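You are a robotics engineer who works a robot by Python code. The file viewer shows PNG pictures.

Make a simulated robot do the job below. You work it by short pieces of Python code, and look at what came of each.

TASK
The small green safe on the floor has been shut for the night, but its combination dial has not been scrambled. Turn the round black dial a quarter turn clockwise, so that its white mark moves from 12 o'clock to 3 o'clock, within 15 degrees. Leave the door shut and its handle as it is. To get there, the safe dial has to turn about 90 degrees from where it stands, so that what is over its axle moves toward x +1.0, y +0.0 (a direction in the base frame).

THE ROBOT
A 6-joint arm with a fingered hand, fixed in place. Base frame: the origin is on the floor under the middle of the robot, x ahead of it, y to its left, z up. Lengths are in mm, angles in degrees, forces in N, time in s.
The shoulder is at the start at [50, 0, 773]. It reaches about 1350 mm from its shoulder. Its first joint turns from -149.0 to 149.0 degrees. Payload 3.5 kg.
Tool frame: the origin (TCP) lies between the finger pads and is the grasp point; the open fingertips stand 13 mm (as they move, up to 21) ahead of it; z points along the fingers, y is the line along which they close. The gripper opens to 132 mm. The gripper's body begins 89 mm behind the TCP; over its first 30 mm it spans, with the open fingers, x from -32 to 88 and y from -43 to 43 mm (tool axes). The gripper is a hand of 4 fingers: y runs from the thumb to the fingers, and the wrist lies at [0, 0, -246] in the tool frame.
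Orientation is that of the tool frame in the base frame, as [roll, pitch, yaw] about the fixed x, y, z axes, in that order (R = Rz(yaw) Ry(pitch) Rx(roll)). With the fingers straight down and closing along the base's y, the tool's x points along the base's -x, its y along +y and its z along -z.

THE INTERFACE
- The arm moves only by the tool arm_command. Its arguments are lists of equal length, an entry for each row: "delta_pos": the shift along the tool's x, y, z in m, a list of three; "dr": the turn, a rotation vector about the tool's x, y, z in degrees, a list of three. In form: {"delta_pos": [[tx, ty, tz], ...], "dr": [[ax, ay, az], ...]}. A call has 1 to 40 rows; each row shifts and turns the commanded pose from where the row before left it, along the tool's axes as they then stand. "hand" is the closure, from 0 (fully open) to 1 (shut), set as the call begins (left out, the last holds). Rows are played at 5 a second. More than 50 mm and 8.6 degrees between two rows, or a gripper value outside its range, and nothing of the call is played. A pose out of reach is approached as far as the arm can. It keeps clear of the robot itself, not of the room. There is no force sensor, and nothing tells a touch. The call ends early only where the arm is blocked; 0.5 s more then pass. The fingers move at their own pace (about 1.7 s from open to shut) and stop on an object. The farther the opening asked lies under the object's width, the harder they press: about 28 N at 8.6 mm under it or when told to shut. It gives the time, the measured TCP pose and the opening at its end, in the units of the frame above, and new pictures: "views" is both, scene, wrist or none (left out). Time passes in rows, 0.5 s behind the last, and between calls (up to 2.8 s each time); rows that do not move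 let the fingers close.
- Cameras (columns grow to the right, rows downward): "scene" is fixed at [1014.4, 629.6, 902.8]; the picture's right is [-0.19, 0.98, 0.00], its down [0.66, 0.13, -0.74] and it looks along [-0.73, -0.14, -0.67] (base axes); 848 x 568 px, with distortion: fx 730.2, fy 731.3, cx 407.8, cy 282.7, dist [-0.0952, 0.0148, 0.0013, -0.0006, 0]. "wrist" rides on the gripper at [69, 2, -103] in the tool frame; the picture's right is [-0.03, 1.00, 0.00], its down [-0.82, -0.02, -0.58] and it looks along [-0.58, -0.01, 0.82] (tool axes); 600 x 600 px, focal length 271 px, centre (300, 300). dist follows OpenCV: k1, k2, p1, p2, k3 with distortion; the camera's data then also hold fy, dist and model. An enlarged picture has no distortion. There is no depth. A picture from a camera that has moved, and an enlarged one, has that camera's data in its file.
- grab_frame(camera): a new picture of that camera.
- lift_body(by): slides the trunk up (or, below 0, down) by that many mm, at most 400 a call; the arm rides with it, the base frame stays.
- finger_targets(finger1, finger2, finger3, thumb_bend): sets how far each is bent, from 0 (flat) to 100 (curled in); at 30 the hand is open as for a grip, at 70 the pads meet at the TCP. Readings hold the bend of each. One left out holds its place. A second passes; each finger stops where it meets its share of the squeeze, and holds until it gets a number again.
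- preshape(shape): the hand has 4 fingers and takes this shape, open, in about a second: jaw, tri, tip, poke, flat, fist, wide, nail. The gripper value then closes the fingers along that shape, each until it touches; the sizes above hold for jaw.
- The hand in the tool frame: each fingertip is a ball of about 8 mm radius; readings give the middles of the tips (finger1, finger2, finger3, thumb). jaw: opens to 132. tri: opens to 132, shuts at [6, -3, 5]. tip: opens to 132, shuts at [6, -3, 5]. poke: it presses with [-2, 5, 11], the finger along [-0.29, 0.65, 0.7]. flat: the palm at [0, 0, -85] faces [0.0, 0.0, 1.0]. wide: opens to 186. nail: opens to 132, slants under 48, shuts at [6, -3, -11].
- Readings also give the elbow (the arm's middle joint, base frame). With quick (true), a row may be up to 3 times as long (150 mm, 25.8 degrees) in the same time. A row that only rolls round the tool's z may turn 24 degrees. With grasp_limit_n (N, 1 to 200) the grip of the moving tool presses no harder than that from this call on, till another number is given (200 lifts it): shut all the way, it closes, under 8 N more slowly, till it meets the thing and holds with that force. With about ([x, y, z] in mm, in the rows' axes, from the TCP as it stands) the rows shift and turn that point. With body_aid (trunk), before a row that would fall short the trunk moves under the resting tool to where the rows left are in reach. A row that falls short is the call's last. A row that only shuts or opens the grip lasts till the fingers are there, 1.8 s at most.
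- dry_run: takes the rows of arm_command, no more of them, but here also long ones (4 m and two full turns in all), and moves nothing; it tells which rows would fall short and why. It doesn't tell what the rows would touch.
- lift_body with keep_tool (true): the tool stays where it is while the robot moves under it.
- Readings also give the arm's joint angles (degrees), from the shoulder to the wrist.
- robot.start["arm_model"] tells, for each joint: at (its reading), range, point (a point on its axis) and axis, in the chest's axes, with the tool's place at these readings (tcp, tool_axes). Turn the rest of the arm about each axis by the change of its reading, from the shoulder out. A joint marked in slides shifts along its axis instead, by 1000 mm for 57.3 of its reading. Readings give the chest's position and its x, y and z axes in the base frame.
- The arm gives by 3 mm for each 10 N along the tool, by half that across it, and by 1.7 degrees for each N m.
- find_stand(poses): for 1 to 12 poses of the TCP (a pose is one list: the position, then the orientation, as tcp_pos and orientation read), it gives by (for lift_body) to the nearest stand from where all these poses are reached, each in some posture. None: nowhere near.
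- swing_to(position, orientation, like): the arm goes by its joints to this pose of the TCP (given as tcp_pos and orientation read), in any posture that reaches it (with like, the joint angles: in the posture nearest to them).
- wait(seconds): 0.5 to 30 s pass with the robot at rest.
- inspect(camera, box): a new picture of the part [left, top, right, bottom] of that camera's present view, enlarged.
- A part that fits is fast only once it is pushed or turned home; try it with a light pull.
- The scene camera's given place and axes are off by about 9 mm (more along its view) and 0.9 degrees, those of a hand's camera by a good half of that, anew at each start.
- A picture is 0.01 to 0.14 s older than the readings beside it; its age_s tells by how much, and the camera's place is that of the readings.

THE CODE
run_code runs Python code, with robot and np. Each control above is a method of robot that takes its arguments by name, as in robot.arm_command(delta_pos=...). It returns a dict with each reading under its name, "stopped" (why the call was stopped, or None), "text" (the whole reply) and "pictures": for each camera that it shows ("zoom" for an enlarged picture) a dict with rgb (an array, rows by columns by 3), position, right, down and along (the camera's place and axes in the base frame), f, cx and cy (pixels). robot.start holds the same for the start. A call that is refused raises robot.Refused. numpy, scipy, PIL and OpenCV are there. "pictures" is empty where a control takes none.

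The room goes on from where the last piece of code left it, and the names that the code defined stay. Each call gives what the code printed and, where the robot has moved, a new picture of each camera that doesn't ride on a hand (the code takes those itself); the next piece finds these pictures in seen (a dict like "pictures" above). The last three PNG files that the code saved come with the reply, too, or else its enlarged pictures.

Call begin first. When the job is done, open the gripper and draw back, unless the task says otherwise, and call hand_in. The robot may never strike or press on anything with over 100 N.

Request:
begin()

```text
The code runs in /workdir/runs/start0.
clock: 0.0
tcp_pos: [576.5, 142.3, 525.9]
orientation: [179.9, -0.1, -180.0]
opening: 131.7
shape: jaw
bend: [30.0, 30.0, 30.0, 30.0]
fingertips: [[17.6, 73.7, 5.2], [-18.4, 74.2, 5.4], [-19.0, -73.6, 4.8], [17.7, -73.6, 4.8]]
joint angles: [-15.2, 0.0, 1.8, 1.8, 0.0, -90.0, -74.8]
elbow: [478.8, 116.8, 772.6]
trunk travel left (down, up): [-438.0, 532.0]
chest position: [-0.2, 0.4, 771.0]
chest axes: [[1.0, 0.0, 0.0], [0.0, 1.0, 0.0], [0.0, 0.0, 1.0]]
at 0 s; pictures: scene
```

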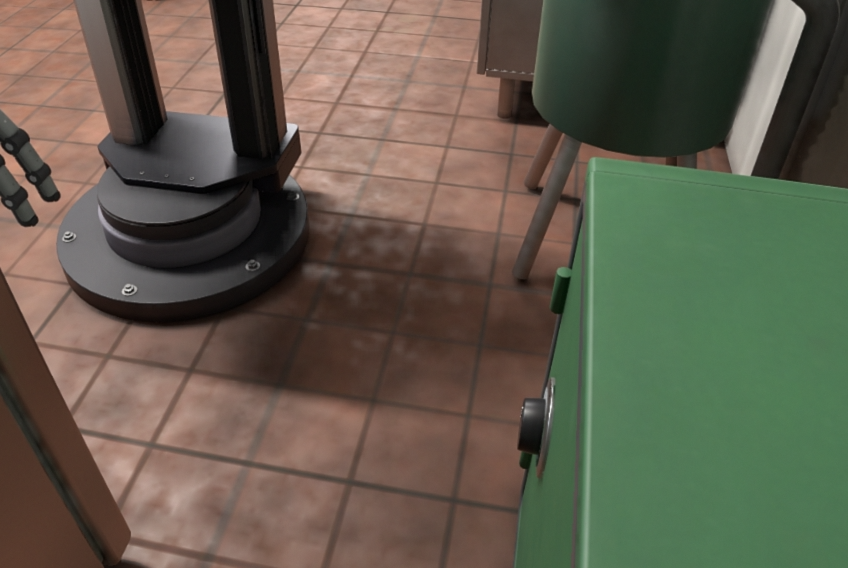

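```python
from PIL import Image
import json
def show(d):
    for k,v in d.items():
        if k not in('pictures','text'): print(k, v)
show(robot.start)
for k,p in robot.start['pictures'].items():
    print(k,{a:b for a,b in p.items() if a!='rgb'})
r=robot.grab_frame(camera='wrist')
p=r['pictures']['wrist']; print({a:b for a,b in p.items() if a!='rgb'})
Image.fromarray(p['rgb']).save('w0.png')
r=robot.inspect(camera='scene',box=[450,330,630,510])
Image.fromarray(r['pictures']['zoom']['rgb']).save('z0.png')
```

```text
stopped None
clock 0.0
tcp_pos [576.5, 142.3, 525.9]
orientation [179.9, -0.1, -180.0]
opening 131.7
shape jaw
bend [30.0, 30.0, 30.0, 30.0]
fingertips [[17.6, 73.7, 5.2], [-18.4, 74.2, 5.4], [-19.0, -73.6, 4.8], [17.7, -73.6, 4.8]]
joint angles [-15.2, 0.0, 1.8, 1.8, 0.0, -90.0, -74.8]
elbow [478.8, 116.8, 772.6]
trunk travel left (down, up) [-438.0, 532.0]
chest position [-0.2, 0.4, 771.0]
chest axes [[1.0, 0.0, 0.0], [0.0, 1.0, 0.0], [0.0, 0.0, 1.0]]
arm_model {'at': [-15.18, 0.0, 1.83, 1.83, 0.0, -90.0, -74.82], 'range': [[-147.0, 147.0], [0.0, 0.0], [0.0, 18.0], [0.0, 18.0], [-164.0, 164.0], [-115.0, 115.0], [-172.0, 172.0]], 'point': [[50.0, 0.0, -110.0], [50.0, 0.0, 0.0], [428.2, 102.6, 0.0], [478.4, 116.2, 0.0], [478.4, 116.2, 0.0], [574.9, 142.4, 0.0], [574.9, 142.4, -65.0]], 'axis': [[0.0, 0.0, -1.0], [0.0, 0.0, 0.0], [0.9651, 0.2618, 0.0], [0.9651, 0.2618, 0.0], [0.9651, 0.2618, 0.0], [0.2618, -0.9651, 0.0001], [0.0, -0.0001, -1.0]], 'slides': [False, False, True, True, False, False, False], 'tcp': [574.9, 142.4, -246.3], 'tool_axes': [[-1.0, 0.0, 0.0], [0.0, 1.0, -0.0001], [0.0, -0.0001, -1.0]]}
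scene {'position': array([1014.4,  629.6,  902.8]), 'right': array([-0.191 ,  0.9816,  0.    ]), 'down': array([ 0.6613,  0.1287, -0.739 ]), 'along': array([-0.7254, -0.1412, -0.6737]), 'f': 730.2, 'cx': 407.8, 'cy': 282.7, 'fy': 731.3, 'dist': array([-0.0952,  0.0148,  0.0013, -0.0006,  0.    ]), 'model': 'radial', 'age_s': 0.097}
wrist {'position': array([505.6, 142.9, 631.2]), 'right': array([ 2.620e-02,  9.997e-01, -9.000e-04]), 'down': array([ 0.8171, -0.0209,  0.5762]), 'along': array([ 0.5759, -0.0158, -0.8173]), 'f': 271.3, 'cx': 300.0, 'cy': 300.0, 'age_s': 0.033}
{'position': array([505.6, 142.9, 631.2]), 'right': array([ 2.620e-02,  9.997e-01, -9.000e-04]), 'down': array([ 0.8171, -0.0209,  0.5762]), 'along': array([ 0.5759, -0.0158, -0.8173]), 'f': 271.3, 'cx': 300.0, 'cy': 300.0, 'age_s': 0.033}
at 0 s; pictures: w0.png, z0.png
```

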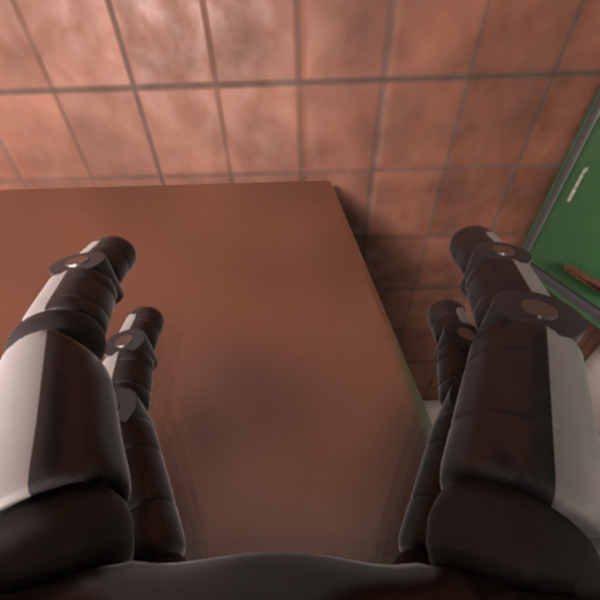

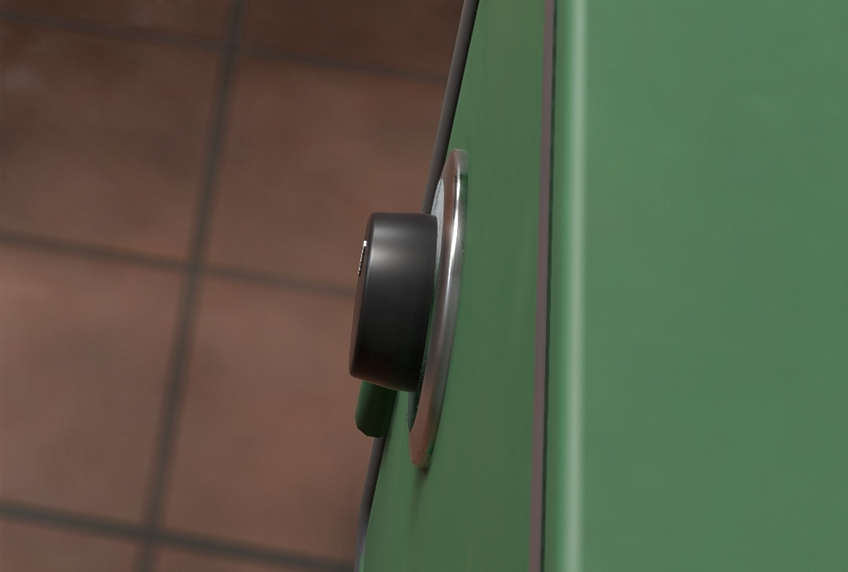

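```python
from scipy.spatial.transform import Rotation as Rot
import cv2
state=dict(robot.start)
def pose(r=None):
    r=r or state
    return np.array(r['tcp_pos'],float), Rot.from_euler('xyz',r['orientation'],degrees=True).as_matrix()
def upd(r):
    global state
    state=r
    print('t',r.get('clock'),'pos',r['tcp_pos'],'ori',r['orientation'],'open',r['opening'],'j',r['joint angles'],'stopped',r['stopped'])
    return r
def rows(wps,step=25,astep=5,start=None):
    p,R=start or pose()
    dp=[];dr=[]
    for (p1,R1) in wps:
        p1=np.array(p1,float)
        rv=Rot.from_matrix(R.T@R1).as_rotvec()
        n=int(max(1,np.ceil(np.linalg.norm(p1-p)/step),np.ceil(np.degrees(np.linalg.norm(rv))/astep)))
        d=(p1-p)/n
        for i in range(n):
            dp.append((R.T@d/1000).tolist()); dr.append(np.degrees(rv/n).tolist())
            R=R@Rot.from_rotvec(rv/n).as_matrix()
        p=p1
    return dp,dr
def go(wps,step=25,astep=5,**kw):
    dp,dr=rows(wps,step,astep)
    for i in range(0,len(dp),40):
        r=upd(robot.arm_command(delta_pos=dp[i:i+40],dr=dr[i:i+40],**kw))
        if r['stopped']: print(r['text']);break
    return r
def dry(wps,step=25,astep=5):
    dp,dr=rows(wps,step,astep)
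    r=robot.dry_run(delta_pos=dp,dr=dr); print(r['text'])
pics={}
def snap(name,cam='wrist'):
    p=robot.grab_frame(camera=cam)['pictures'][cam]; pics[name]=p
    Image.fromarray(p['rgb']).save(name+'.png'); return p
def zoom(name,cam,box):
    p=robot.inspect(camera=cam,box=box)['pictures']['zoom']; pics[name]=p
    Image.fromarray(p['rgb']).save(name+'.png'); return p
def ray(p,u,v):
    if 'dist' in p and p.get('dist') is not None:
        K=np.array([[p['f'],0,p['cx']],[0,p.get('fy',p['f']),p['cy']],[0,0,1]])
        a,b=cv2.undistortPoints(np.array([[[u,v]]],float),K,np.array(p['dist'],float))[0,0]
    else: a,b=(u-p['cx'])/p['f'],(v-p['cy'])/p.get('fy',p['f'])
    d=np.array(p['along'])+a*np.array(p['right'])+b*np.array(p['down'])
    return np.array(p['position'],float),d/np.linalg.norm(d)
def tri(rs):
    A=np.zeros((3,3));b=np.zeros(3)
    for o,d in rs:
        M=np.eye(3)-np.outer(d,d);A+=M;b+=M@o
    x=np.linalg.solve(A,b)
    return x,[round(float(np.linalg.norm(np.cross(x-o,d))),1) for o,d in rs]
def proj(p,X):
    d=np.array(X)-p['position']; z=d@p['along']
    return p['cx']+p['f']*(d@p['right'])/z, p['cy']+p.get('fy',p['f'])*(d@p['down'])/z
def Rz(a): return Rot.from_euler('z',a,degrees=True).as_matrix()
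def Rx(a): return Rot.from_euler('x',a,degrees=True).as_matrix()
def Ry(a): return Rot.from_euler('y',a,degrees=True).as_matrix()
p0,R0=pose()
S=np.array([50,0,0.])
wps=[(S+Rz(a)@(p0-S),Rz(a)@R0) for a in (8,16,24)]
dry(wps)
go(wps)
snap('w1')
```

```text
every row is in reach
fingertips at the last pose, as now bent (base frame): [[425.0, 405.0, 521.0], [458.0, 419.0, 521.0], [518.0, 284.0, 521.0], [485.0, 269.0, 521.0]]
t 3.0 pos [470.5, 343.3, 525.9] ori [179.9, 0.0, -156.0] open 131.7 j [-39.2, 0.0, 1.8, 1.8, 0.1, -89.9, -74.7] stopped None
at 3 s; pictures: scene, w1.png
```

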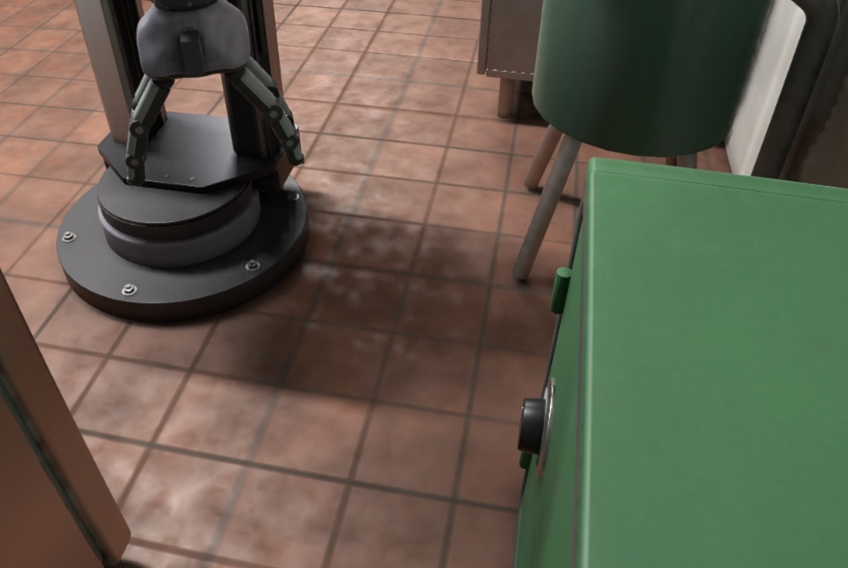

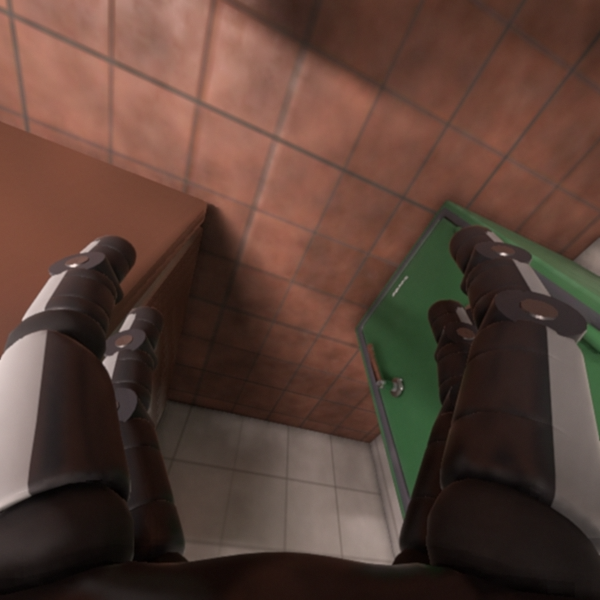

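```python
p,R=pose()
W=p-246*R[:,2]
Rf=np.array([[0,1,0],[0,0,1],[1,0,0]],float)  # cols: x=+Z, y=+X, z=+Y
print(Rf[:,0],Rf[:,1],Rf[:,2],np.linalg.det(Rf))
Rd=Rx(-90)@Rf
wps=[(W+246*Rd[:,2],Rd)]
dry(wps,astep=8)
go(wps,astep=8)
wps=[(W+246*(Rx(a)@Rd)[:,2],Rx(a)@Rd) for a in range(5,51,5)]
dry(wps,astep=6)
go(wps,astep=6)
snap('w2')
```

```text
[0. 0. 1.] [1. 0. 0.] [0. 1. 0.] 1.0
every row is in reach
fingertips at the last pose, as now bent (base frame): [[545.0, 362.0, 521.0], [545.0, 326.0, 521.0], [397.0, 326.0, 521.0], [397.0, 362.0, 521.0]]
t 6.4 pos [471.4, 342.9, 525.6] ori [-179.9, 0.1, 89.8] open 131.7 j [-39.2, 0.0, 1.9, 1.9, 0.0, -90.1, 39.3] stopped None
every row is in reach
fingertips at the last pose, as now bent (base frame): [[544.0, 548.0, 625.0], [544.0, 525.0, 597.0], [396.0, 525.0, 597.0], [396.0, 548.0, 624.0]]
t 8.9 pos [469.6, 532.9, 613.5] ori [179.5, -50.0, 90.4] open 131.7 j [-39.4, 0.0, 1.8, 1.8, 42.5, -60.7, 27.7] stopped None
at 9 s; pictures: scene, w2.png
```

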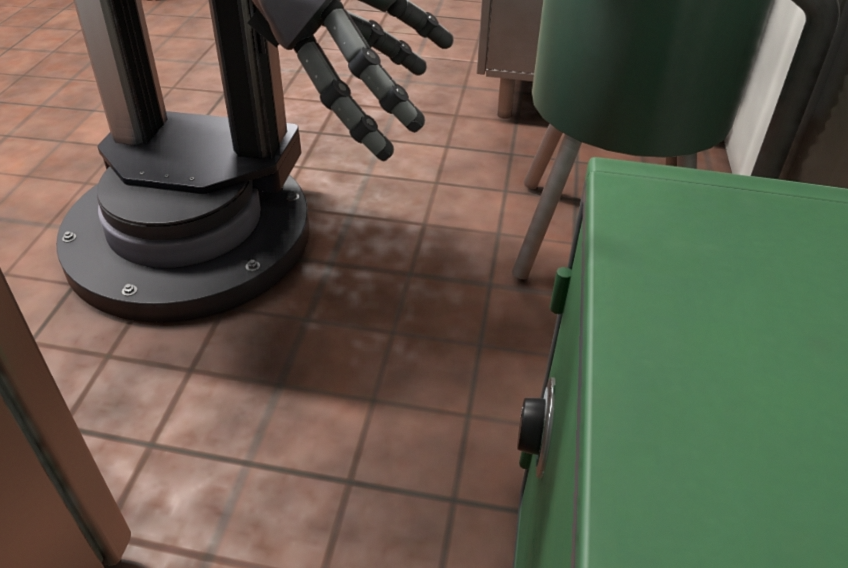

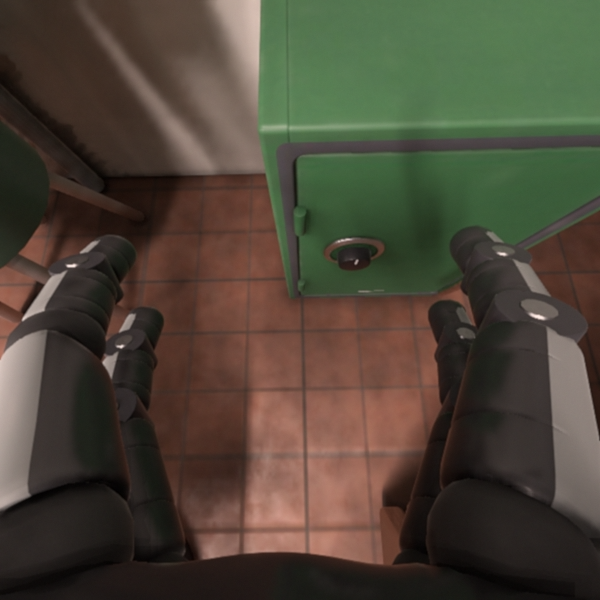

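```python
sc=seen['scene']; pics['sc2']=sc
w=pics['w2']
print(tri([ray(sc,521,426),ray(w,354,262)]))
print('corner',tri([ray(sc,592,159),ray(w,261,127)]))
print('hinge top',tri([ray(sc,564,270),ray(w,300,209)]))
for uv in [(291,296),(437,293)]:
    o,d=ray(w,*uv); print(o-d*o[2]/d[2])
zoom('z2','wrist',[280,190,420,330])
```

```text
(array([559.07904164, 663.88535802, 311.9662829 ]), [8.2, 8.2])
corner (array([440.41910321, 688.30728028, 552.84752553]), [4.5, 4.5])
hinge top (array([470.93012523, 680.7893653 , 445.65467817]), [5.4, 5.4])
[438.00172374 702.04608962   0.        ]
[846.28653822 703.28129755   0.        ]
at 9 s; pictures: z2.png
```

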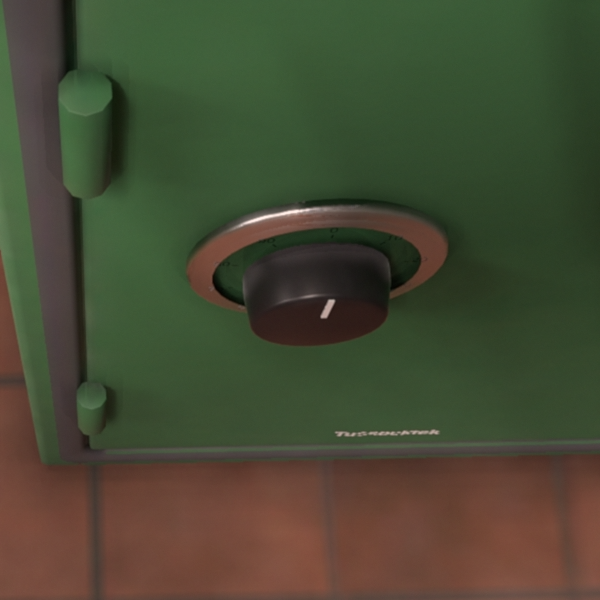

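```python
w0=dict(robot.start['pictures']['wrist']); w1=pics['w1']
print('cab',tri([ray(w0,332,182),ray(w1,207,205)]))
print(robot.find_stand(poses=[[559,670,312]+list(Rot.from_matrix(Rf).as_euler('xyz',degrees=True))])['text'])
Rt=Rx(-15)@Rf
Wn=np.array([520,330,772.])
wps=[(Wn+246*Rt[:,2],Rt)]
dry(wps)
go(wps)
r=upd(robot.lift_body(by=-250)); print(r['text'])
snap('w3')
```

```text
cab (array([626.16264437, 203.07912773,  65.87878768]), [2.5, 2.5])
by: None
every row is in reach
fingertips at the last pose, as now bent (base frame): [[594.0, 577.0, 725.0], [594.0, 568.0, 690.0], [446.0, 567.0, 690.0], [446.0, 577.0, 725.0]]
t 10.6 pos [519.6, 569.3, 710.4] ori [180.0, -74.9, 90.2] open 131.7 j [-35.0, 0.0, 2.7, 2.7, 71.8, -56.5, 10.3] stopped None
t 13.9 pos [518.3, 567.2, 459.3] ori [180.0, -75.1, 90.1] open 131.7 j [-35.0, 0.0, 2.7, 2.7, 72.2, -56.5, 10.1] stopped None
clock: 13.9
tcp_pos: [518.3, 567.2, 459.3]
orientation: [180.0, -75.1, 90.1]
opening: 131.7
shape: jaw
bend: [30.0, 30.0, 30.0, 30.0]
fingertips: [[17.6, 73.7, 5.2], [-18.4, 74.2, 5.4], [-19.0, -73.6, 4.8], [17.7, -73.6, 4.8]]
joint angles: [-35.0, 0.0, 2.7, 2.7, 72.2, -56.5, 10.1]
elbow: [437.5, 270.5, 523.9]
trunk travel left (down, up): [-188.0, 782.0]
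chest position: [-0.5, 0.1, 521.9]
chest axes: [[1.0, 0.0, 0.0], [0.0, 1.0, 0.0], [0.0, 0.0, 1.0]]
at 14 s; pictures: scene, w3.png
```

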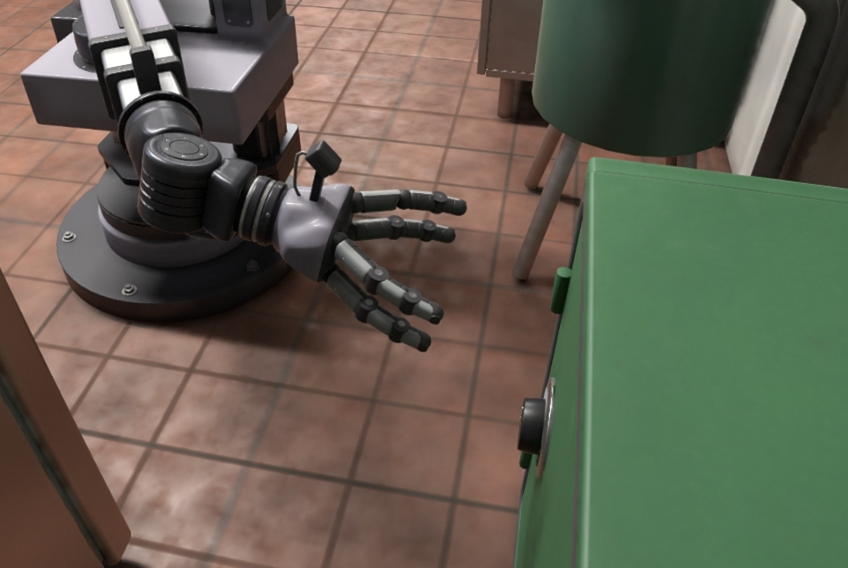

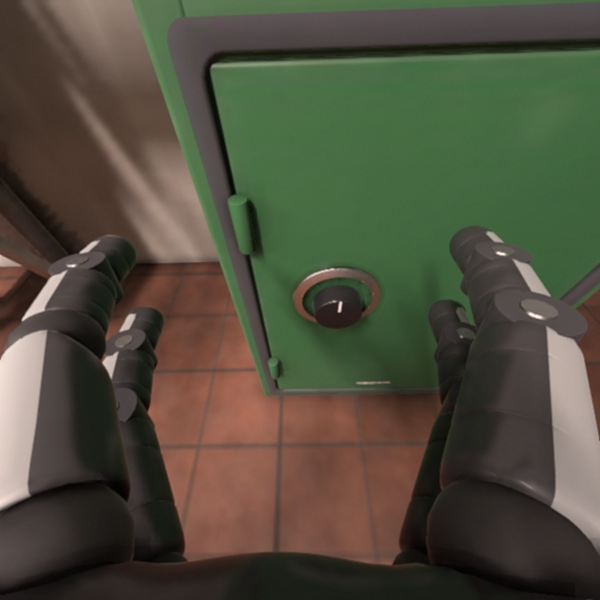

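```python
zoom('z3','wrist',[280,245,400,365])
r=upd(robot.lift_body(by=-130))
Rt=Rx(-8)@Rf
p,R=pose(); Wz=(p-246*R[:,2])[2]
Wn=np.array([555,335,Wz])
go([(Wn+246*Rt[:,2],Rt)])
w=snap('w4')
u,v=proj(w,[559,668,318]); print(u,v)
zoom('z4','wrist',[int(u-75),int(v-75),int(u+75),int(v+75)])
```

```text
t 15.7 pos [519.9, 568.0, 329.7] ori [180.0, -75.2, 90.1] open 131.7 j [-35.0, 0.0, 2.7, 2.7, 72.2, -56.5, 10.0] stopped None
t 16.5 pos [555.1, 578.8, 357.3] ori [-179.8, -82.2, 90.1] open 131.7 j [-33.5, 0.0, 3.6, 3.6, 80.6, -57.1, 5.2] stopped None
306.08570989094414 257.4568420796548
at 16 s; pictures: scene, z3.png, w4.png, z4.png
```

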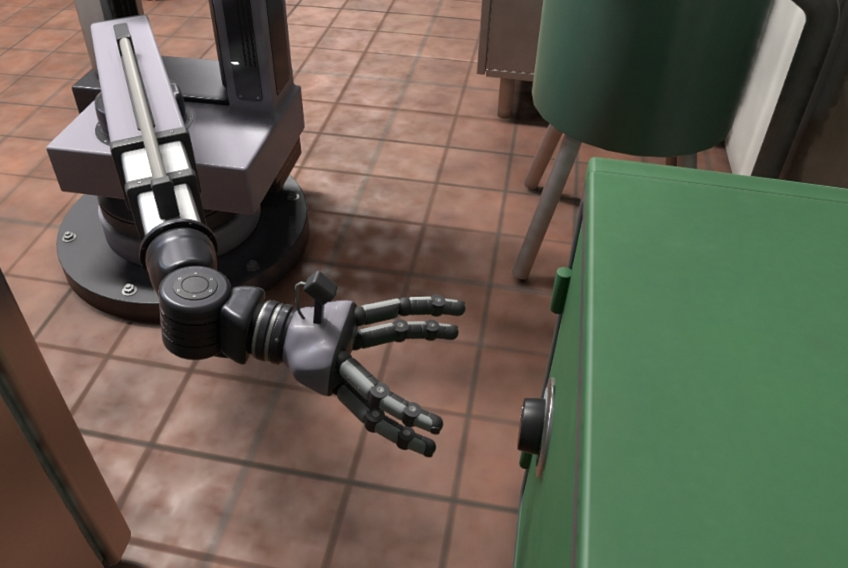

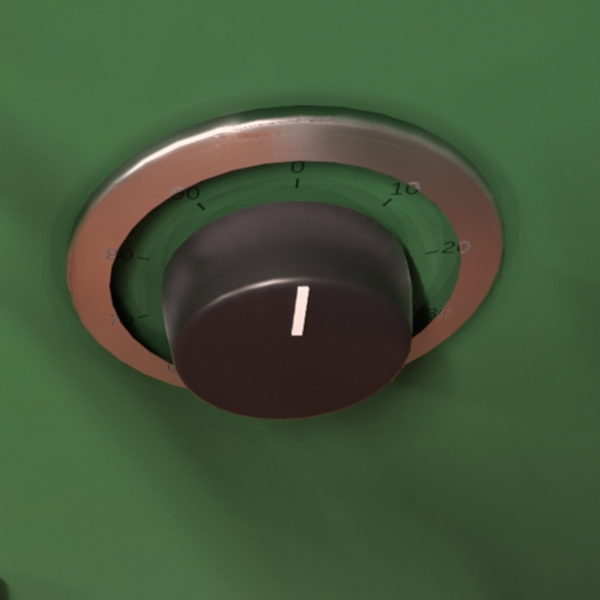

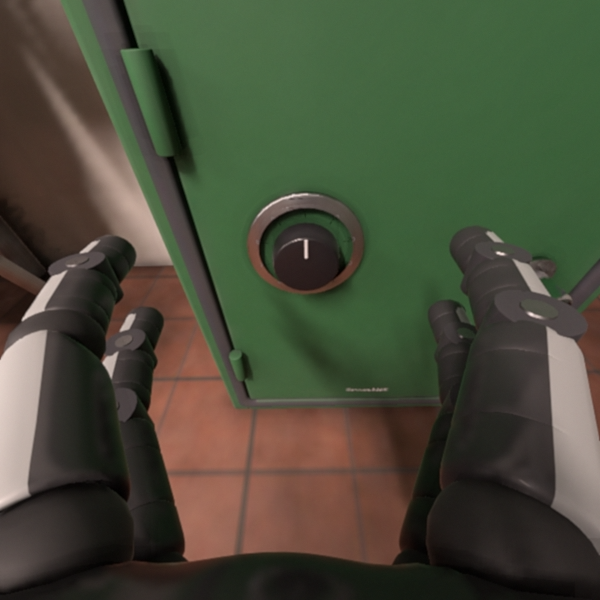

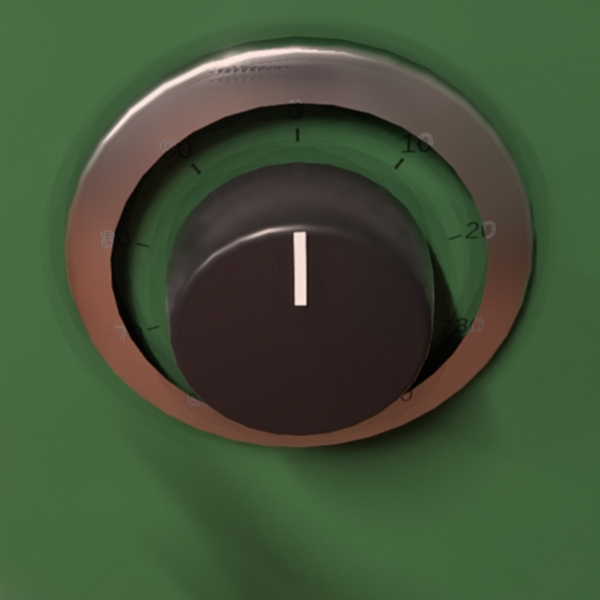

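```python
z2,z3,z4=pics['z2'],pics['z3'],pics['z4']
print({a:b for a,b in z4.items() if a!='rgb'})
mt=tri([ray(z2,331,299),ray(z3,303,286),ray(z4,299.5,232)]);print('mark top',mt)
mb=tri([ray(z2,324,318),ray(z3,296.5,335),ray(z4,301,305)]);print('mark bot',mb)
print('tick0',tri([ray(z3,297,183),ray(z4,298,135)]))
print('tick10',tri([ray(z3,387,202),ray(z4,399,164)]))
print('tick90',tri([ray(z3,201,206),ray(z4,196,169)]))
print('tick20',tri([ray(z3,432,252),ray(z4,455,237)]))
print('tick80',tri([ray(z3,143,258),ray(z4,143,245)]))
print('tick70',tri([ray(z3,143,317),ray(z4,153,328)]))
def onY(p,u,v,y):
    o,d=ray(p,u,v); return o+d*(y-o[1])/d[1]
def circ(P):
    P=np.array(P); A=np.c_[2*P,np.ones(len(P))]; s=np.linalg.lstsq(A,(P**2).sum(1),rcond=None)[0]
    r=np.sqrt(s[2]+s[0]**2+s[1]**2); return s[:2],r,np.round(np.linalg.norm(P-s[:2],axis=1)-r,1)
yf=(mt[0][1]+mb[0][1])/2
print(circ([onY(z4,u,v,yf)[[0,2]] for u,v in [(300,226),(210,258),(171,330),(200,396),(300,435),(400,394),(431,330),(390,255)]]))
print(circ([onY(z3,u,v,yf)[[0,2]] for u,v in [(300,279),(215,303),(175,355),(200,397),(280,418),(370,392),(411,335),(380,293)]]))
```

```text
{'position': array([557.1, 485.8, 442.3]), 'right': array([ 0.9997, -0.001 , -0.0255]), 'down': array([-0.0192, -0.6845, -0.7288]), 'along': array([-0.0167,  0.7291, -0.6842]), 'f': 1085.1, 'cx': 276.0, 'cy': 472.0, 'age_s': 0.019}
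mark top (array([558.62737589, 665.8230099 , 334.00367365]), [1.4, 2.0, 1.1])
mark bot (array([558.72195151, 664.8483816 , 318.20762953]), [1.2, 1.8, 1.1])
tick0 (array([558.73126038, 680.40155615, 347.44260339]), [0.4, 0.4])
tick10 (array([578.30915048, 680.40025095, 340.97706093]), [0.3, 0.3])
tick90 (array([538.84397427, 680.51949823, 340.87608387]), [0.3, 0.3])
tick20 (array([590.51348918, 680.24845856, 324.56710004]), [0.4, 0.4])
tick80 (array([526.54797506, 680.85891093, 323.94935335]), [0.3, 0.3])
tick70 (array([526.52965294, 680.26899639, 303.47674026]), [0.4, 0.4])
(array([558.91876886, 310.85465737]), np.float64(26.03296683155412), array([-0.1, -0.1,  0.3, -0.1, -0. , -0.2,  0.4, -0.2]))
(array([559.16790601, 308.40166949]), np.float64(25.96581969742905), array([-0.3, -0.4,  0.2,  0.2,  0.2, -0.8,  0.3,  0.5]))
at 16 s; pictures: none, as the robot has not moved
```

```python
C=np.array([558.7,672.,313.])
TILT=8
def Rg(th): return Ry(th)@Rx(-TILT)@Rf
def P(th,back,c=None):
    c=C if c is None else c
    R=Rg(th); return (c-np.array([0,back,0])-10*R[:,2],R)
views=[]
def dialzoom(name,half=80):
    w=robot.grab_frame(camera='wrist')['pictures']['wrist']
    u,v=proj(w,[558.7,670,313]); 
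    z=zoom(name,'wrist',[int(u-half),int(v-half),int(u+half),int(v+half)])
    views.append((name,z,dict(state)))
    return z
upd(robot.lift_body(by=-40))
go([P(0,70)]); dialzoom('a0')
wp=[P(t,70) for t in range(5,46,5)]
dry(wp,astep=6); go(wp,astep=6); dialzoom('a45')
wp=[P(t,70) for t in range(40,-46,-5)]
dry(wp,astep=6); r=go(wp,astep=6); dialzoom('am45')
print(r['text'])
```

```text
t 17.5 pos [554.3, 578.5, 319.0] ori [-179.7, -82.0, 89.9] open 131.7 j [-33.5, 0.0, 3.6, 3.6, 80.4, -57.0, 5.3] stopped None
t 18.0 pos [556.1, 585.5, 317.6] ori [-179.6, -82.0, 89.7] open 131.7 j [-33.9, 0.0, 3.8, 3.8, 80.4, -56.6, 5.4] stopped None
would fall short: row 7 (row 7: the arm can't take that pose from this posture; short by 2.0 mm and 5.0 degrees; no clear posture reaches the last pose from here; with body_aid the robot looks for a place from which the rows are in reach)
fingertips at the last pose, as now bent (base frame): [[624.0, 600.0, 273.0], [599.0, 595.0, 248.0], [495.0, 595.0, 353.0], [520.0, 600.0, 378.0]]
t 20.4 pos [559.1, 591.8, 322.3] ori [-101.0, -49.0, 13.3] open 131.7 j [-33.2, 0.0, 4.5, 4.5, 81.9, -62.1, 44.3] stopped None
would fall short: row 1 (row 1: the arm can't take that pose from this posture; short by 10.0 mm and 1.0 degrees; no clear posture reaches the last pose from here; with body_aid the robot looks for a place from which the rows are in reach)
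fingertips at the last pose, as now bent (base frame): [[599.0, 600.0, 374.0], [624.0, 595.0, 349.0], [519.0, 595.0, 244.0], [494.0, 600.0, 270.0]]
t 20.6 pos [559.0, 591.8, 322.2] ori [-101.0, -49.0, 13.5] open 131.7 j [-33.2, 0.0, 4.5, 4.5, 81.8, -62.1, 44.2] stopped None
clock: 20.6
tcp_pos: [559.0, 591.8, 322.2]
orientation: [-101.0, -49.0, 13.5]
opening: 131.7
shape: jaw
bend: [30.0, 30.0, 30.0, 30.0]
fingertips: [[17.6, 73.7, 5.2], [-18.4, 74.2, 5.4], [-19.0, -73.6, 4.8], [17.7, -73.6, 4.8]]
joint angles: [-33.2, 0.0, 4.5, 4.5, 81.8, -62.1, 44.2]
elbow: [496.7, 293.6, 352.8]
out of reach, approached as far as the arm can: row 1 (row 1: the arm can't take that pose from this posture; short by 10.0 mm and 1.0 degrees)
joints allow a turn about the tool's z of: [120.0, -210.0]
trunk travel left (down, up): [-18.0, 952.0]
chest position: [1.2, -0.7, 351.0]
chest axes: [[1.0, 0.0, 0.0], [0.0, 1.0, 0.0], [0.0, 0.0, 1.0]]
at 21 s; pictures: scene, a0.png, a45.png, am45.png
```

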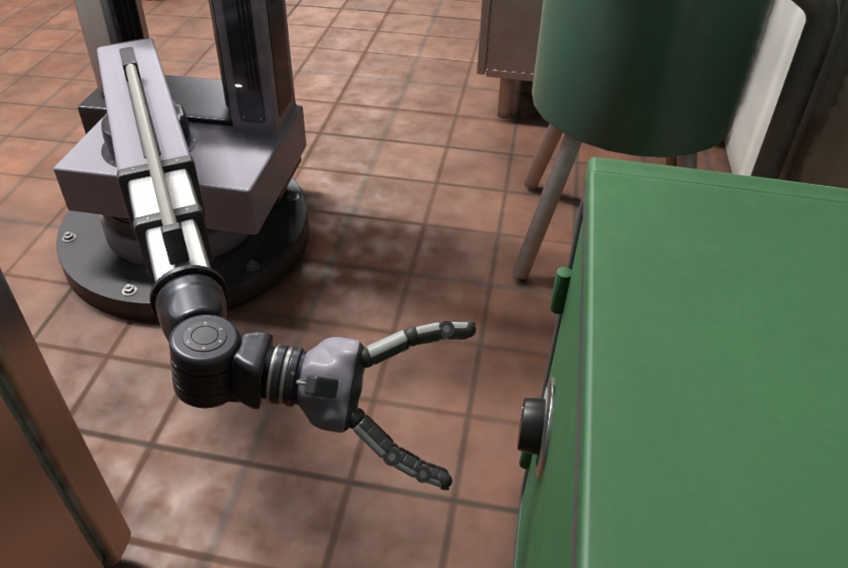

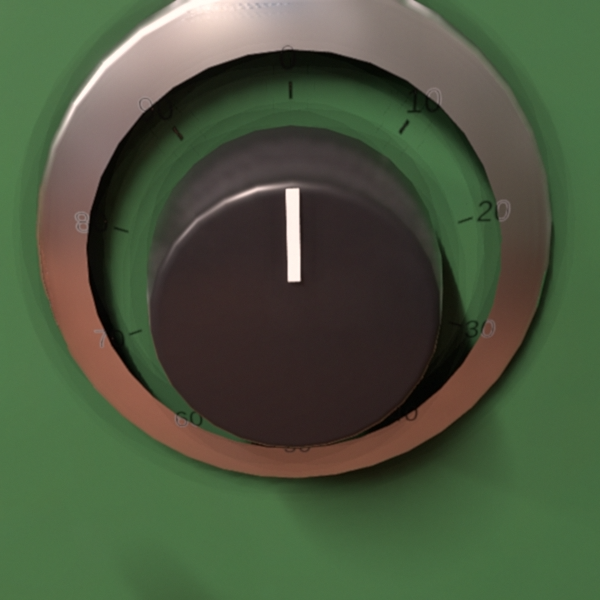

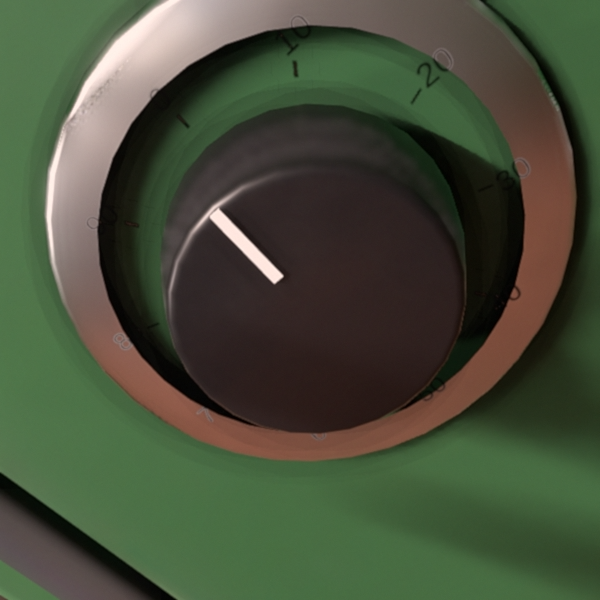

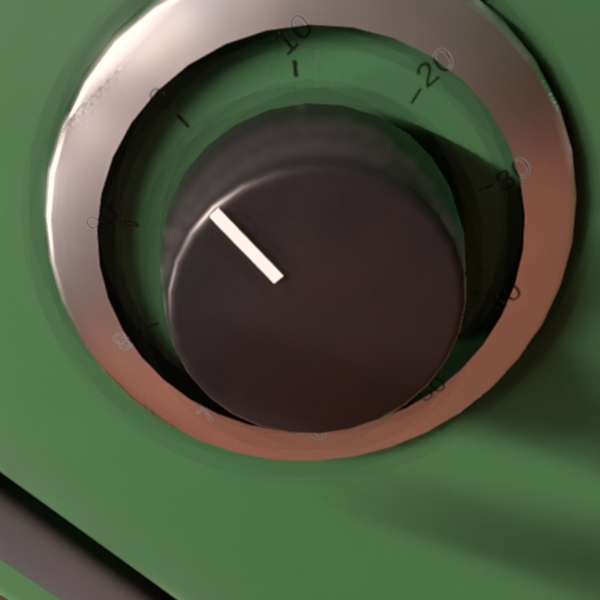

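```python
def upd(r):
    global state
    state=r
    print('t',r.get('clock'),'pos',r['tcp_pos'],'ori',r['orientation'],'open',r['opening'],'j',r['joint angles'],'stopped',r['stopped'])
    for l in r['text'].split('\n'):
        if 'short' in l or 'block' in l: print('  !!',l)
    return r
views.pop()
r=upd(robot.lift_body(by=-16)); print(r['trunk travel left (down, up)'],r['chest position'],r['elbow'])
p,R=pose(); WZ=(p-246*R[:,2])[2]; print('wrist z',WZ)
OFF=10
def P(th,back,c=None,lat=None):
    c=C if c is None else c
    G=c-np.array([0,back,0.]); L=246+OFF
    h=WZ-G[2]; dx=h*np.tan(np.radians(th)) if lat is None else lat
    z=np.array([-dx,np.sqrt(L*L-h*h-dx*dx),-h])/L
    ax=np.cross([0,1,0],z); s=np.linalg.norm(ax)
    R=Rot.from_rotvec(ax/s*np.arcsin(s)).as_matrix()@Ry(th)@Rf
    return (G-OFF*z,R)
wp=[P(t,70) for t in (40,45)]
dry(wp,astep=6); go(wp,astep=6); dialzoom('b45',90)
wp=[P(t,70) for t in range(40,-46,-5)]
dry(wp,astep=6); r=go(wp,astep=6); dialzoom('bm45',90)
print(P(-45,70)[0],Rot.from_matrix(P(-45,70)[1]).as_euler('xyz',degrees=True))
```

```text
t 21.5 pos [560.9, 592.0, 305.6] ori [-101.1, -49.0, 13.5] open 131.7 j [-33.2, 0.0, 4.5, 4.5, 81.8, -62.1, 44.3] stopped None
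[-2.0, 968.0] [0.0, 0.3, 336.3] [495.7, 290.9, 335.1]
wrist z 336.67122050690915
every row is in reach
fingertips at the last pose, as now bent (base frame): [[624.0, 599.0, 273.0], [598.0, 594.0, 248.0], [494.0, 595.0, 352.0], [519.0, 599.0, 378.0]]
t 22.3 pos [559.9, 590.5, 313.1] ori [-97.5, -44.8, 10.4] open 131.7 j [-33.1, 0.0, 4.4, 4.4, 84.0, -62.2, 47.8] stopped None
every row is in reach
fingertips at the last pose, as now bent (base frame): [[597.0, 601.0, 378.0], [622.0, 596.0, 353.0], [517.0, 596.0, 249.0], [492.0, 601.0, 274.0]]
t 26.5 pos [558.3, 593.6, 312.5] ori [97.5, -44.5, 169.6] open 131.7 j [-35.7, 0.0, 3.4, 3.4, 83.0, -49.4, -40.6] stopped None
[557.77534295 592.08586773 313.92465705] [ 97.45008139 -44.51010256 169.43387035]
at 26 s; pictures: scene, b45.png, bm45.png
```

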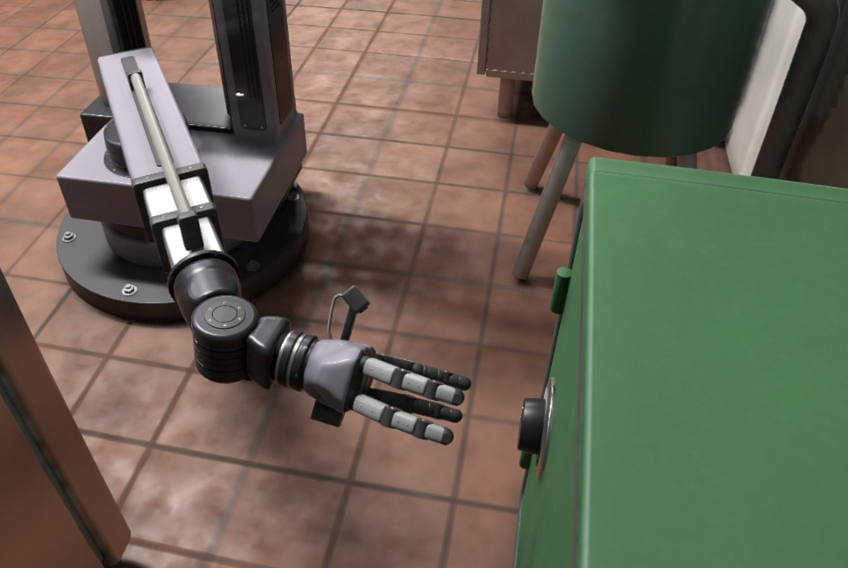

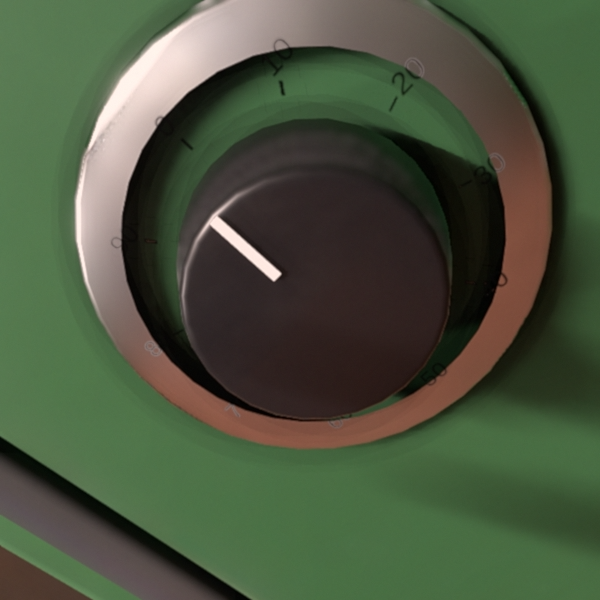

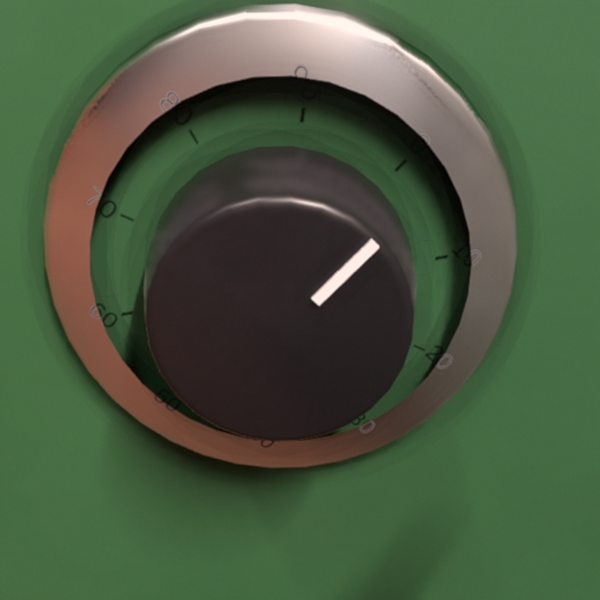

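```python
from scipy.optimize import least_squares
obs={
 'z2':{'mt':(331,299),'mb':(324,318)},
 'z3':{'mt':(303,286),'mb':(296.5,335),0:(297,183),10:(387,202),90:(201,206),20:(432,252),80:(143,258),70:(143,317)},
 'z4':{'mt':(299.5,232),'mb':(301,305),0:(298,135),10:(399,164),90:(196,169),20:(455,237),80:(143,245),70:(153,328)},
 'a0':{'mt':(292.5,188),'mb':(294,281.5),0:(290.5,90),10:(404,127),90:(178,133),20:(465,220),80:(121,229),70:(135,333)},
 'a45':{'mt':(214,211),'mb':(280,280),0:(184,121),10:(296,68),20:(416,96),90:(131,224),80:(152,326)},
 'b45':{'mt':(213,218),'mb':(278,277),0:(188,144),10:(282.5,88),20:(393,104),90:(151,241)},
 'bm45':{'mt':(375,242),'mb':(315,302),0:(401,165),10:(441,257),20:(420,348),90:(303,115),80:(194,136),70:(127,217),60:(127,313)},
}
def campose(p,x):
    A=np.c_[p['right'],p['down'],p['along']]
    return p['position']+A@x[:3], A@Rot.from_rotvec(np.radians(x[3:6])).as_matrix()
def res(x,pr=True):
    cx,cz,yt,yf,rt,r1,r2,a0=x[6:14]; out=[]
    for k,(n,o) in enumerate(obs.items()):
        p=pics[n]; pos,A=campose(p,x); pos=pos+x[14+3*k:17+3*k]
        for f,uv in o.items():
            if f=='mt': X=[cx+r1*np.sin(a0),yf,cz+r1*np.cos(a0)]
            elif f=='mb': X=[cx+r2*np.sin(a0),yf,cz+r2*np.cos(a0)]
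            else: a=np.radians(f*3.6); X=[cx+rt*np.sin(a),yt,cz+rt*np.cos(a)]
            d=A.T@(np.array(X)-pos)
            out+= [(p['cx']+p['f']*d[0]/d[2]-uv[0])/1.5,(p['cy']+p['f']*d[1]/d[2]-uv[1])/1.5]
    return np.r_[out,x[:3]/3,x[3:6]/0.35,x[14:]/0.8]
x0=np.r_[np.zeros(6),558.7,313,680,662,33,24,8,0,np.zeros(3*len(obs))]
s=least_squares(res,x0); X=s.x
cov=np.linalg.inv(s.jac.T@s.jac)
print(np.round(X[:14],2)); print(np.round(np.sqrt(np.diag(cov))[:14],2)); print(np.round(X[14:].reshape(-1,3),1)); print(np.sqrt(np.mean(s.fun**2)))
for h in (0.3,0.55,0.68):
    r=upd(robot.arm_command(delta_pos=[[0,0,0]],dr=[[0,0,0]],hand=h)); print(r['fingertips'],r['bend'])
snap('w5')
```

```text
[ 2.2000e+00  1.4200e+00  3.3900e+00 -2.8000e-01  2.6000e-01  1.5000e-01
  5.6159e+02  3.0791e+02  6.8251e+02  6.6120e+02  3.3980e+01  2.5520e+01
  9.5000e+00 -0.0000e+00]
[0.89 1.6  2.2  0.2  0.15 0.11 0.69 0.66 2.61 2.51 0.27 0.26 0.21 0.01]
[[ 0.3 -0.6 -0.2]
 [-0.4  0.7  0.6]
 [-0.6 -0.5 -0.5]
 [ 1.   0.2 -0.5]
 [ 0.2 -0.3  0.2]
 [-0.3 -0.3  0.1]
 [-0.3  0.8  0.3]]
0.42854769281002025
t 28.6 pos [557.5, 593.9, 314.0] ori [97.4, -44.7, 169.7] open 92.5 j [-35.7, 0.0, 3.4, 3.4, 83.1, -49.4, -40.6] stopped None
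[[17.7, 54.4, 6.2], [-17.8, 53.8, 6.6], [-17.6, -54.5, 5.5], [18.1, -54.2, 5.0]] [42.0, 42.0, 42.0, 42.0]
t 30.2 pos [557.5, 593.9, 314.0] ori [97.4, -44.7, 169.7] open 58.4 j [-35.7, 0.0, 3.4, 3.4, 83.1, -49.4, -40.6] stopped None
[[17.9, 36.8, 5.4], [-17.2, 37.0, 5.3], [-18.7, -37.1, 5.1], [17.6, -37.2, 4.9]] [52.0, 52.0, 53.0, 52.0]
t 31.4 pos [557.6, 593.9, 314.0] ori [97.4, -44.7, 169.7] open 41.7 j [-35.7, 0.0, 3.4, 3.4, 83.1, -49.4, -40.6] stopped None
[[17.8, 27.0, 5.5], [-17.7, 27.4, 5.7], [-17.8, -28.2, 5.4], [18.5, -28.9, 5.7]] [58.0, 58.0, 58.0, 57.0]
at 31 s; pictures: scene, w5.png
```

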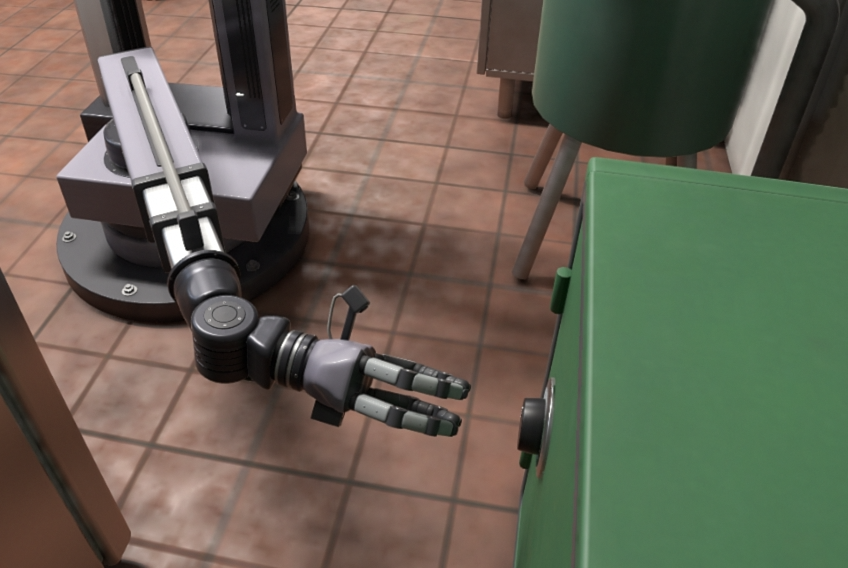

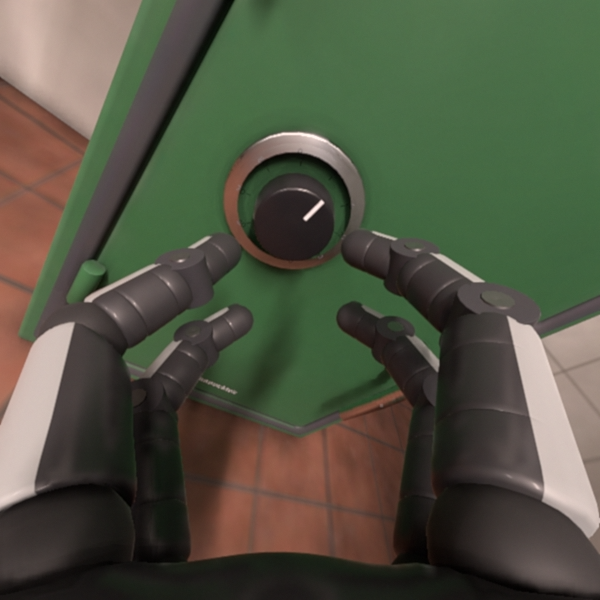

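```python
C=np.array([561.6,668.5,307.9]); OFF=5.5
r=upd(robot.lift_body(by=-1.5)); print(r['trunk travel left (down, up)'],r['chest position'],r['elbow'])
WZ=335.0
wp=[P(-45,60),P(-45,25)]
dry(wp,step=10); r=go(wp,step=10,hand=0.5); print(P(-45,25)[0],Rot.from_matrix(P(-45,25)[1]).as_euler('xyz',degrees=True)); print(r['fingertips'])
zoom('s6','scene',[440,350,600,490])
snap('w6'); zoom('z6','wrist',[180,140,420,380])
```

```text
t 31.9 pos [557.8, 592.9, 311.5] ori [97.6, -44.6, 169.5] open 42.3 j [-35.7, 0.0, 3.4, 3.4, 82.9, -49.4, -40.5] stopped None
[0.0, 970.0] [0.0, 0.3, 336.1] [452.8, 291.0, 336.3]
every row is in reach
fingertips at the last pose, as now bent (base frame): [[568.0, 646.0, 340.0], [593.0, 641.0, 315.0], [553.0, 641.0, 275.0], [528.0, 646.0, 300.0]]
t 34.2 pos [561.1, 640.7, 310.2] ori [98.8, -44.5, 167.8] open 65.2 j [-39.2, 0.0, 4.2, 4.2, 81.2, -45.0, -39.0] stopped None
[561.00735586 638.06423457 308.49264414] [ 98.66444224 -44.33468966 167.69899642]
[[17.4, 41.1, 5.3], [-18.4, 40.2, 4.5], [-18.1, -41.2, 4.6], [18.3, -40.8, 4.8]]
at 34 s; pictures: scene, s6.png, w6.png, z6.png
```

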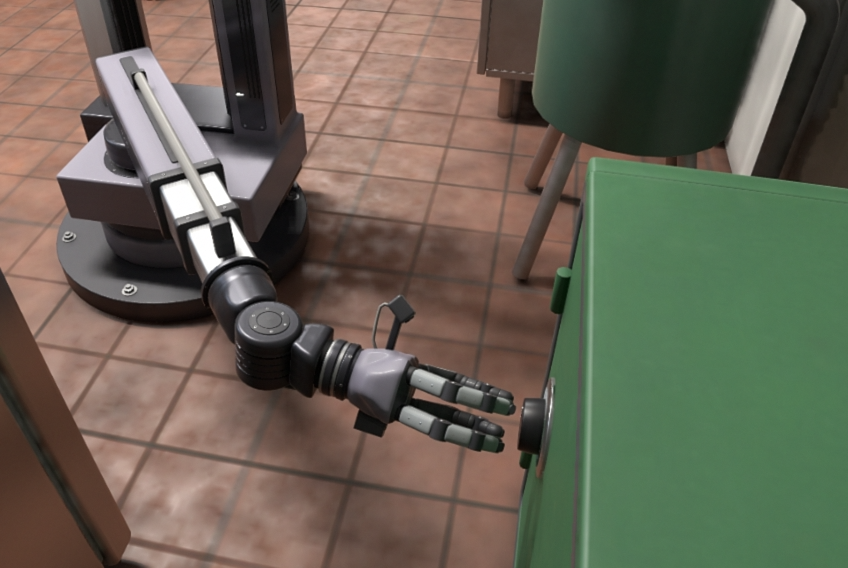

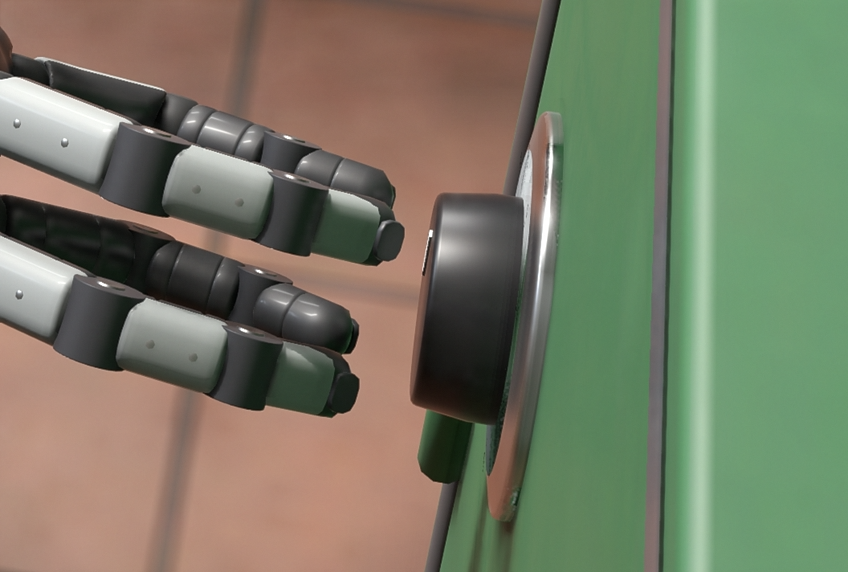

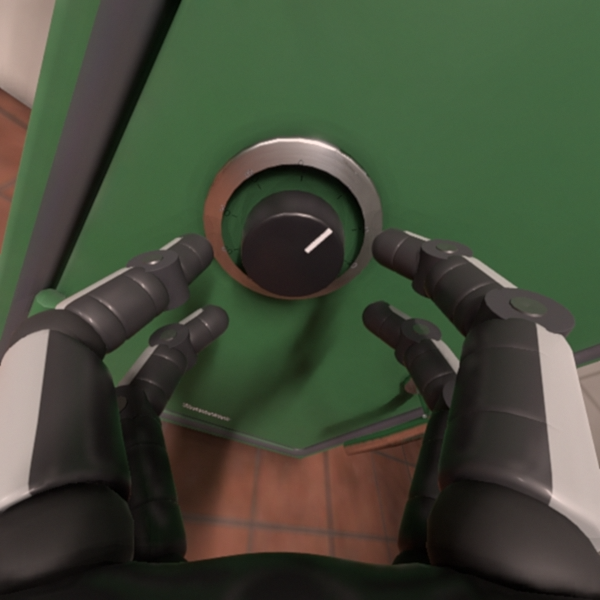

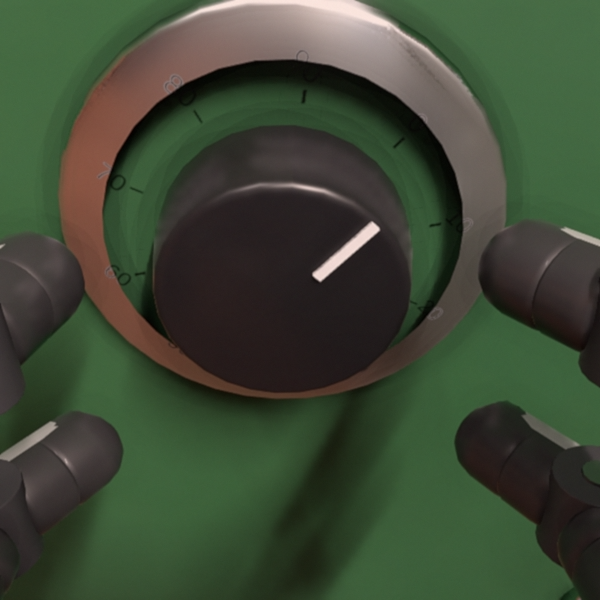

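```python
obs['z6']={'mt':(375,226),'mb':(317,277),0:(399,142),10:(435,225),90:(304,96),80:(199,117),70:(137,190),60:(140,273)}
p6,R6=pose()
tips={(18,-40.8,5.2):(43,276),(18,40.8,5.2):(521,264),(-18,-40.8,5.2):(86,449),(-18,40.8,5.2):(492,440)}
def res2(x):
    out=list(res(x)); p=pics['z6']; pos,A=campose(p,x)
    for t,uv in tips.items():
        d=A.T@(p6+R6@np.array(t)-pos)
        out+=[(p['cx']+p['f']*d[0]/d[2]-uv[0])/4,(p['cy']+p['f']*d[1]/d[2]-uv[1])/4]
    return np.array(out)
np.set_printoptions(suppress=True)
s=least_squares(res2,np.r_[X,0,0,0]); X2=s.x
cov=np.linalg.inv(s.jac.T@s.jac)
print(np.round(X2[:14],2)); print(np.round(np.sqrt(np.diag(cov))[:14],2)); print(np.round(X2[14:].reshape(-1,3),1)); print(np.round(s.fun[-8:],1))
s6=pics['s6']
for t in tips: 
    Xw=p6+R6@np.array(t); print(np.round(Xw,1),np.round(proj(s6,Xw)),np.round(proj(s6,Xw+8*R6[:,2])))
for r_ in (25.5,9.5): print('mark',np.round(proj(s6,[X2[6],X2[9],X2[7]+r_])))
```

```text
[  1.12   0.24   5.07  -0.15   0.34   0.18 560.96 308.42 684.53 663.13
  33.92  25.42   9.55  -0.  ]
[0.48 0.5  0.84 0.17 0.13 0.1  0.44 0.53 1.11 0.99 0.21 0.21 0.18 0.  ]
[[ 0.4 -0.6 -0.2]
 [-0.3  0.6  0.7]
 [-0.4 -0.5 -0.4]
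 [ 1.2  0.3 -0.3]
 [ 0.  -0.3  0.1]
 [-0.5 -0.3 -0.2]
 [-0.1  0.9  1.1]
 [-0.2 -0.2 -0.9]]
[-0.5  0.8  0.4  1.  -0.4 -1.2  0.  -1.2]
[520.2 648.4 293.5] [400. 211.] [429. 220.]
[578.  648.7 351. ] [404. 250.] [438. 260.]
[545.2 643.  268.3] [361. 344.] [391. 353.]
[603.1 643.3 325.8] [361. 398.] [394. 409.]
mark [463. 247.]
mark [456. 288.]
at 34 s; pictures: none, as the robot has not moved
```

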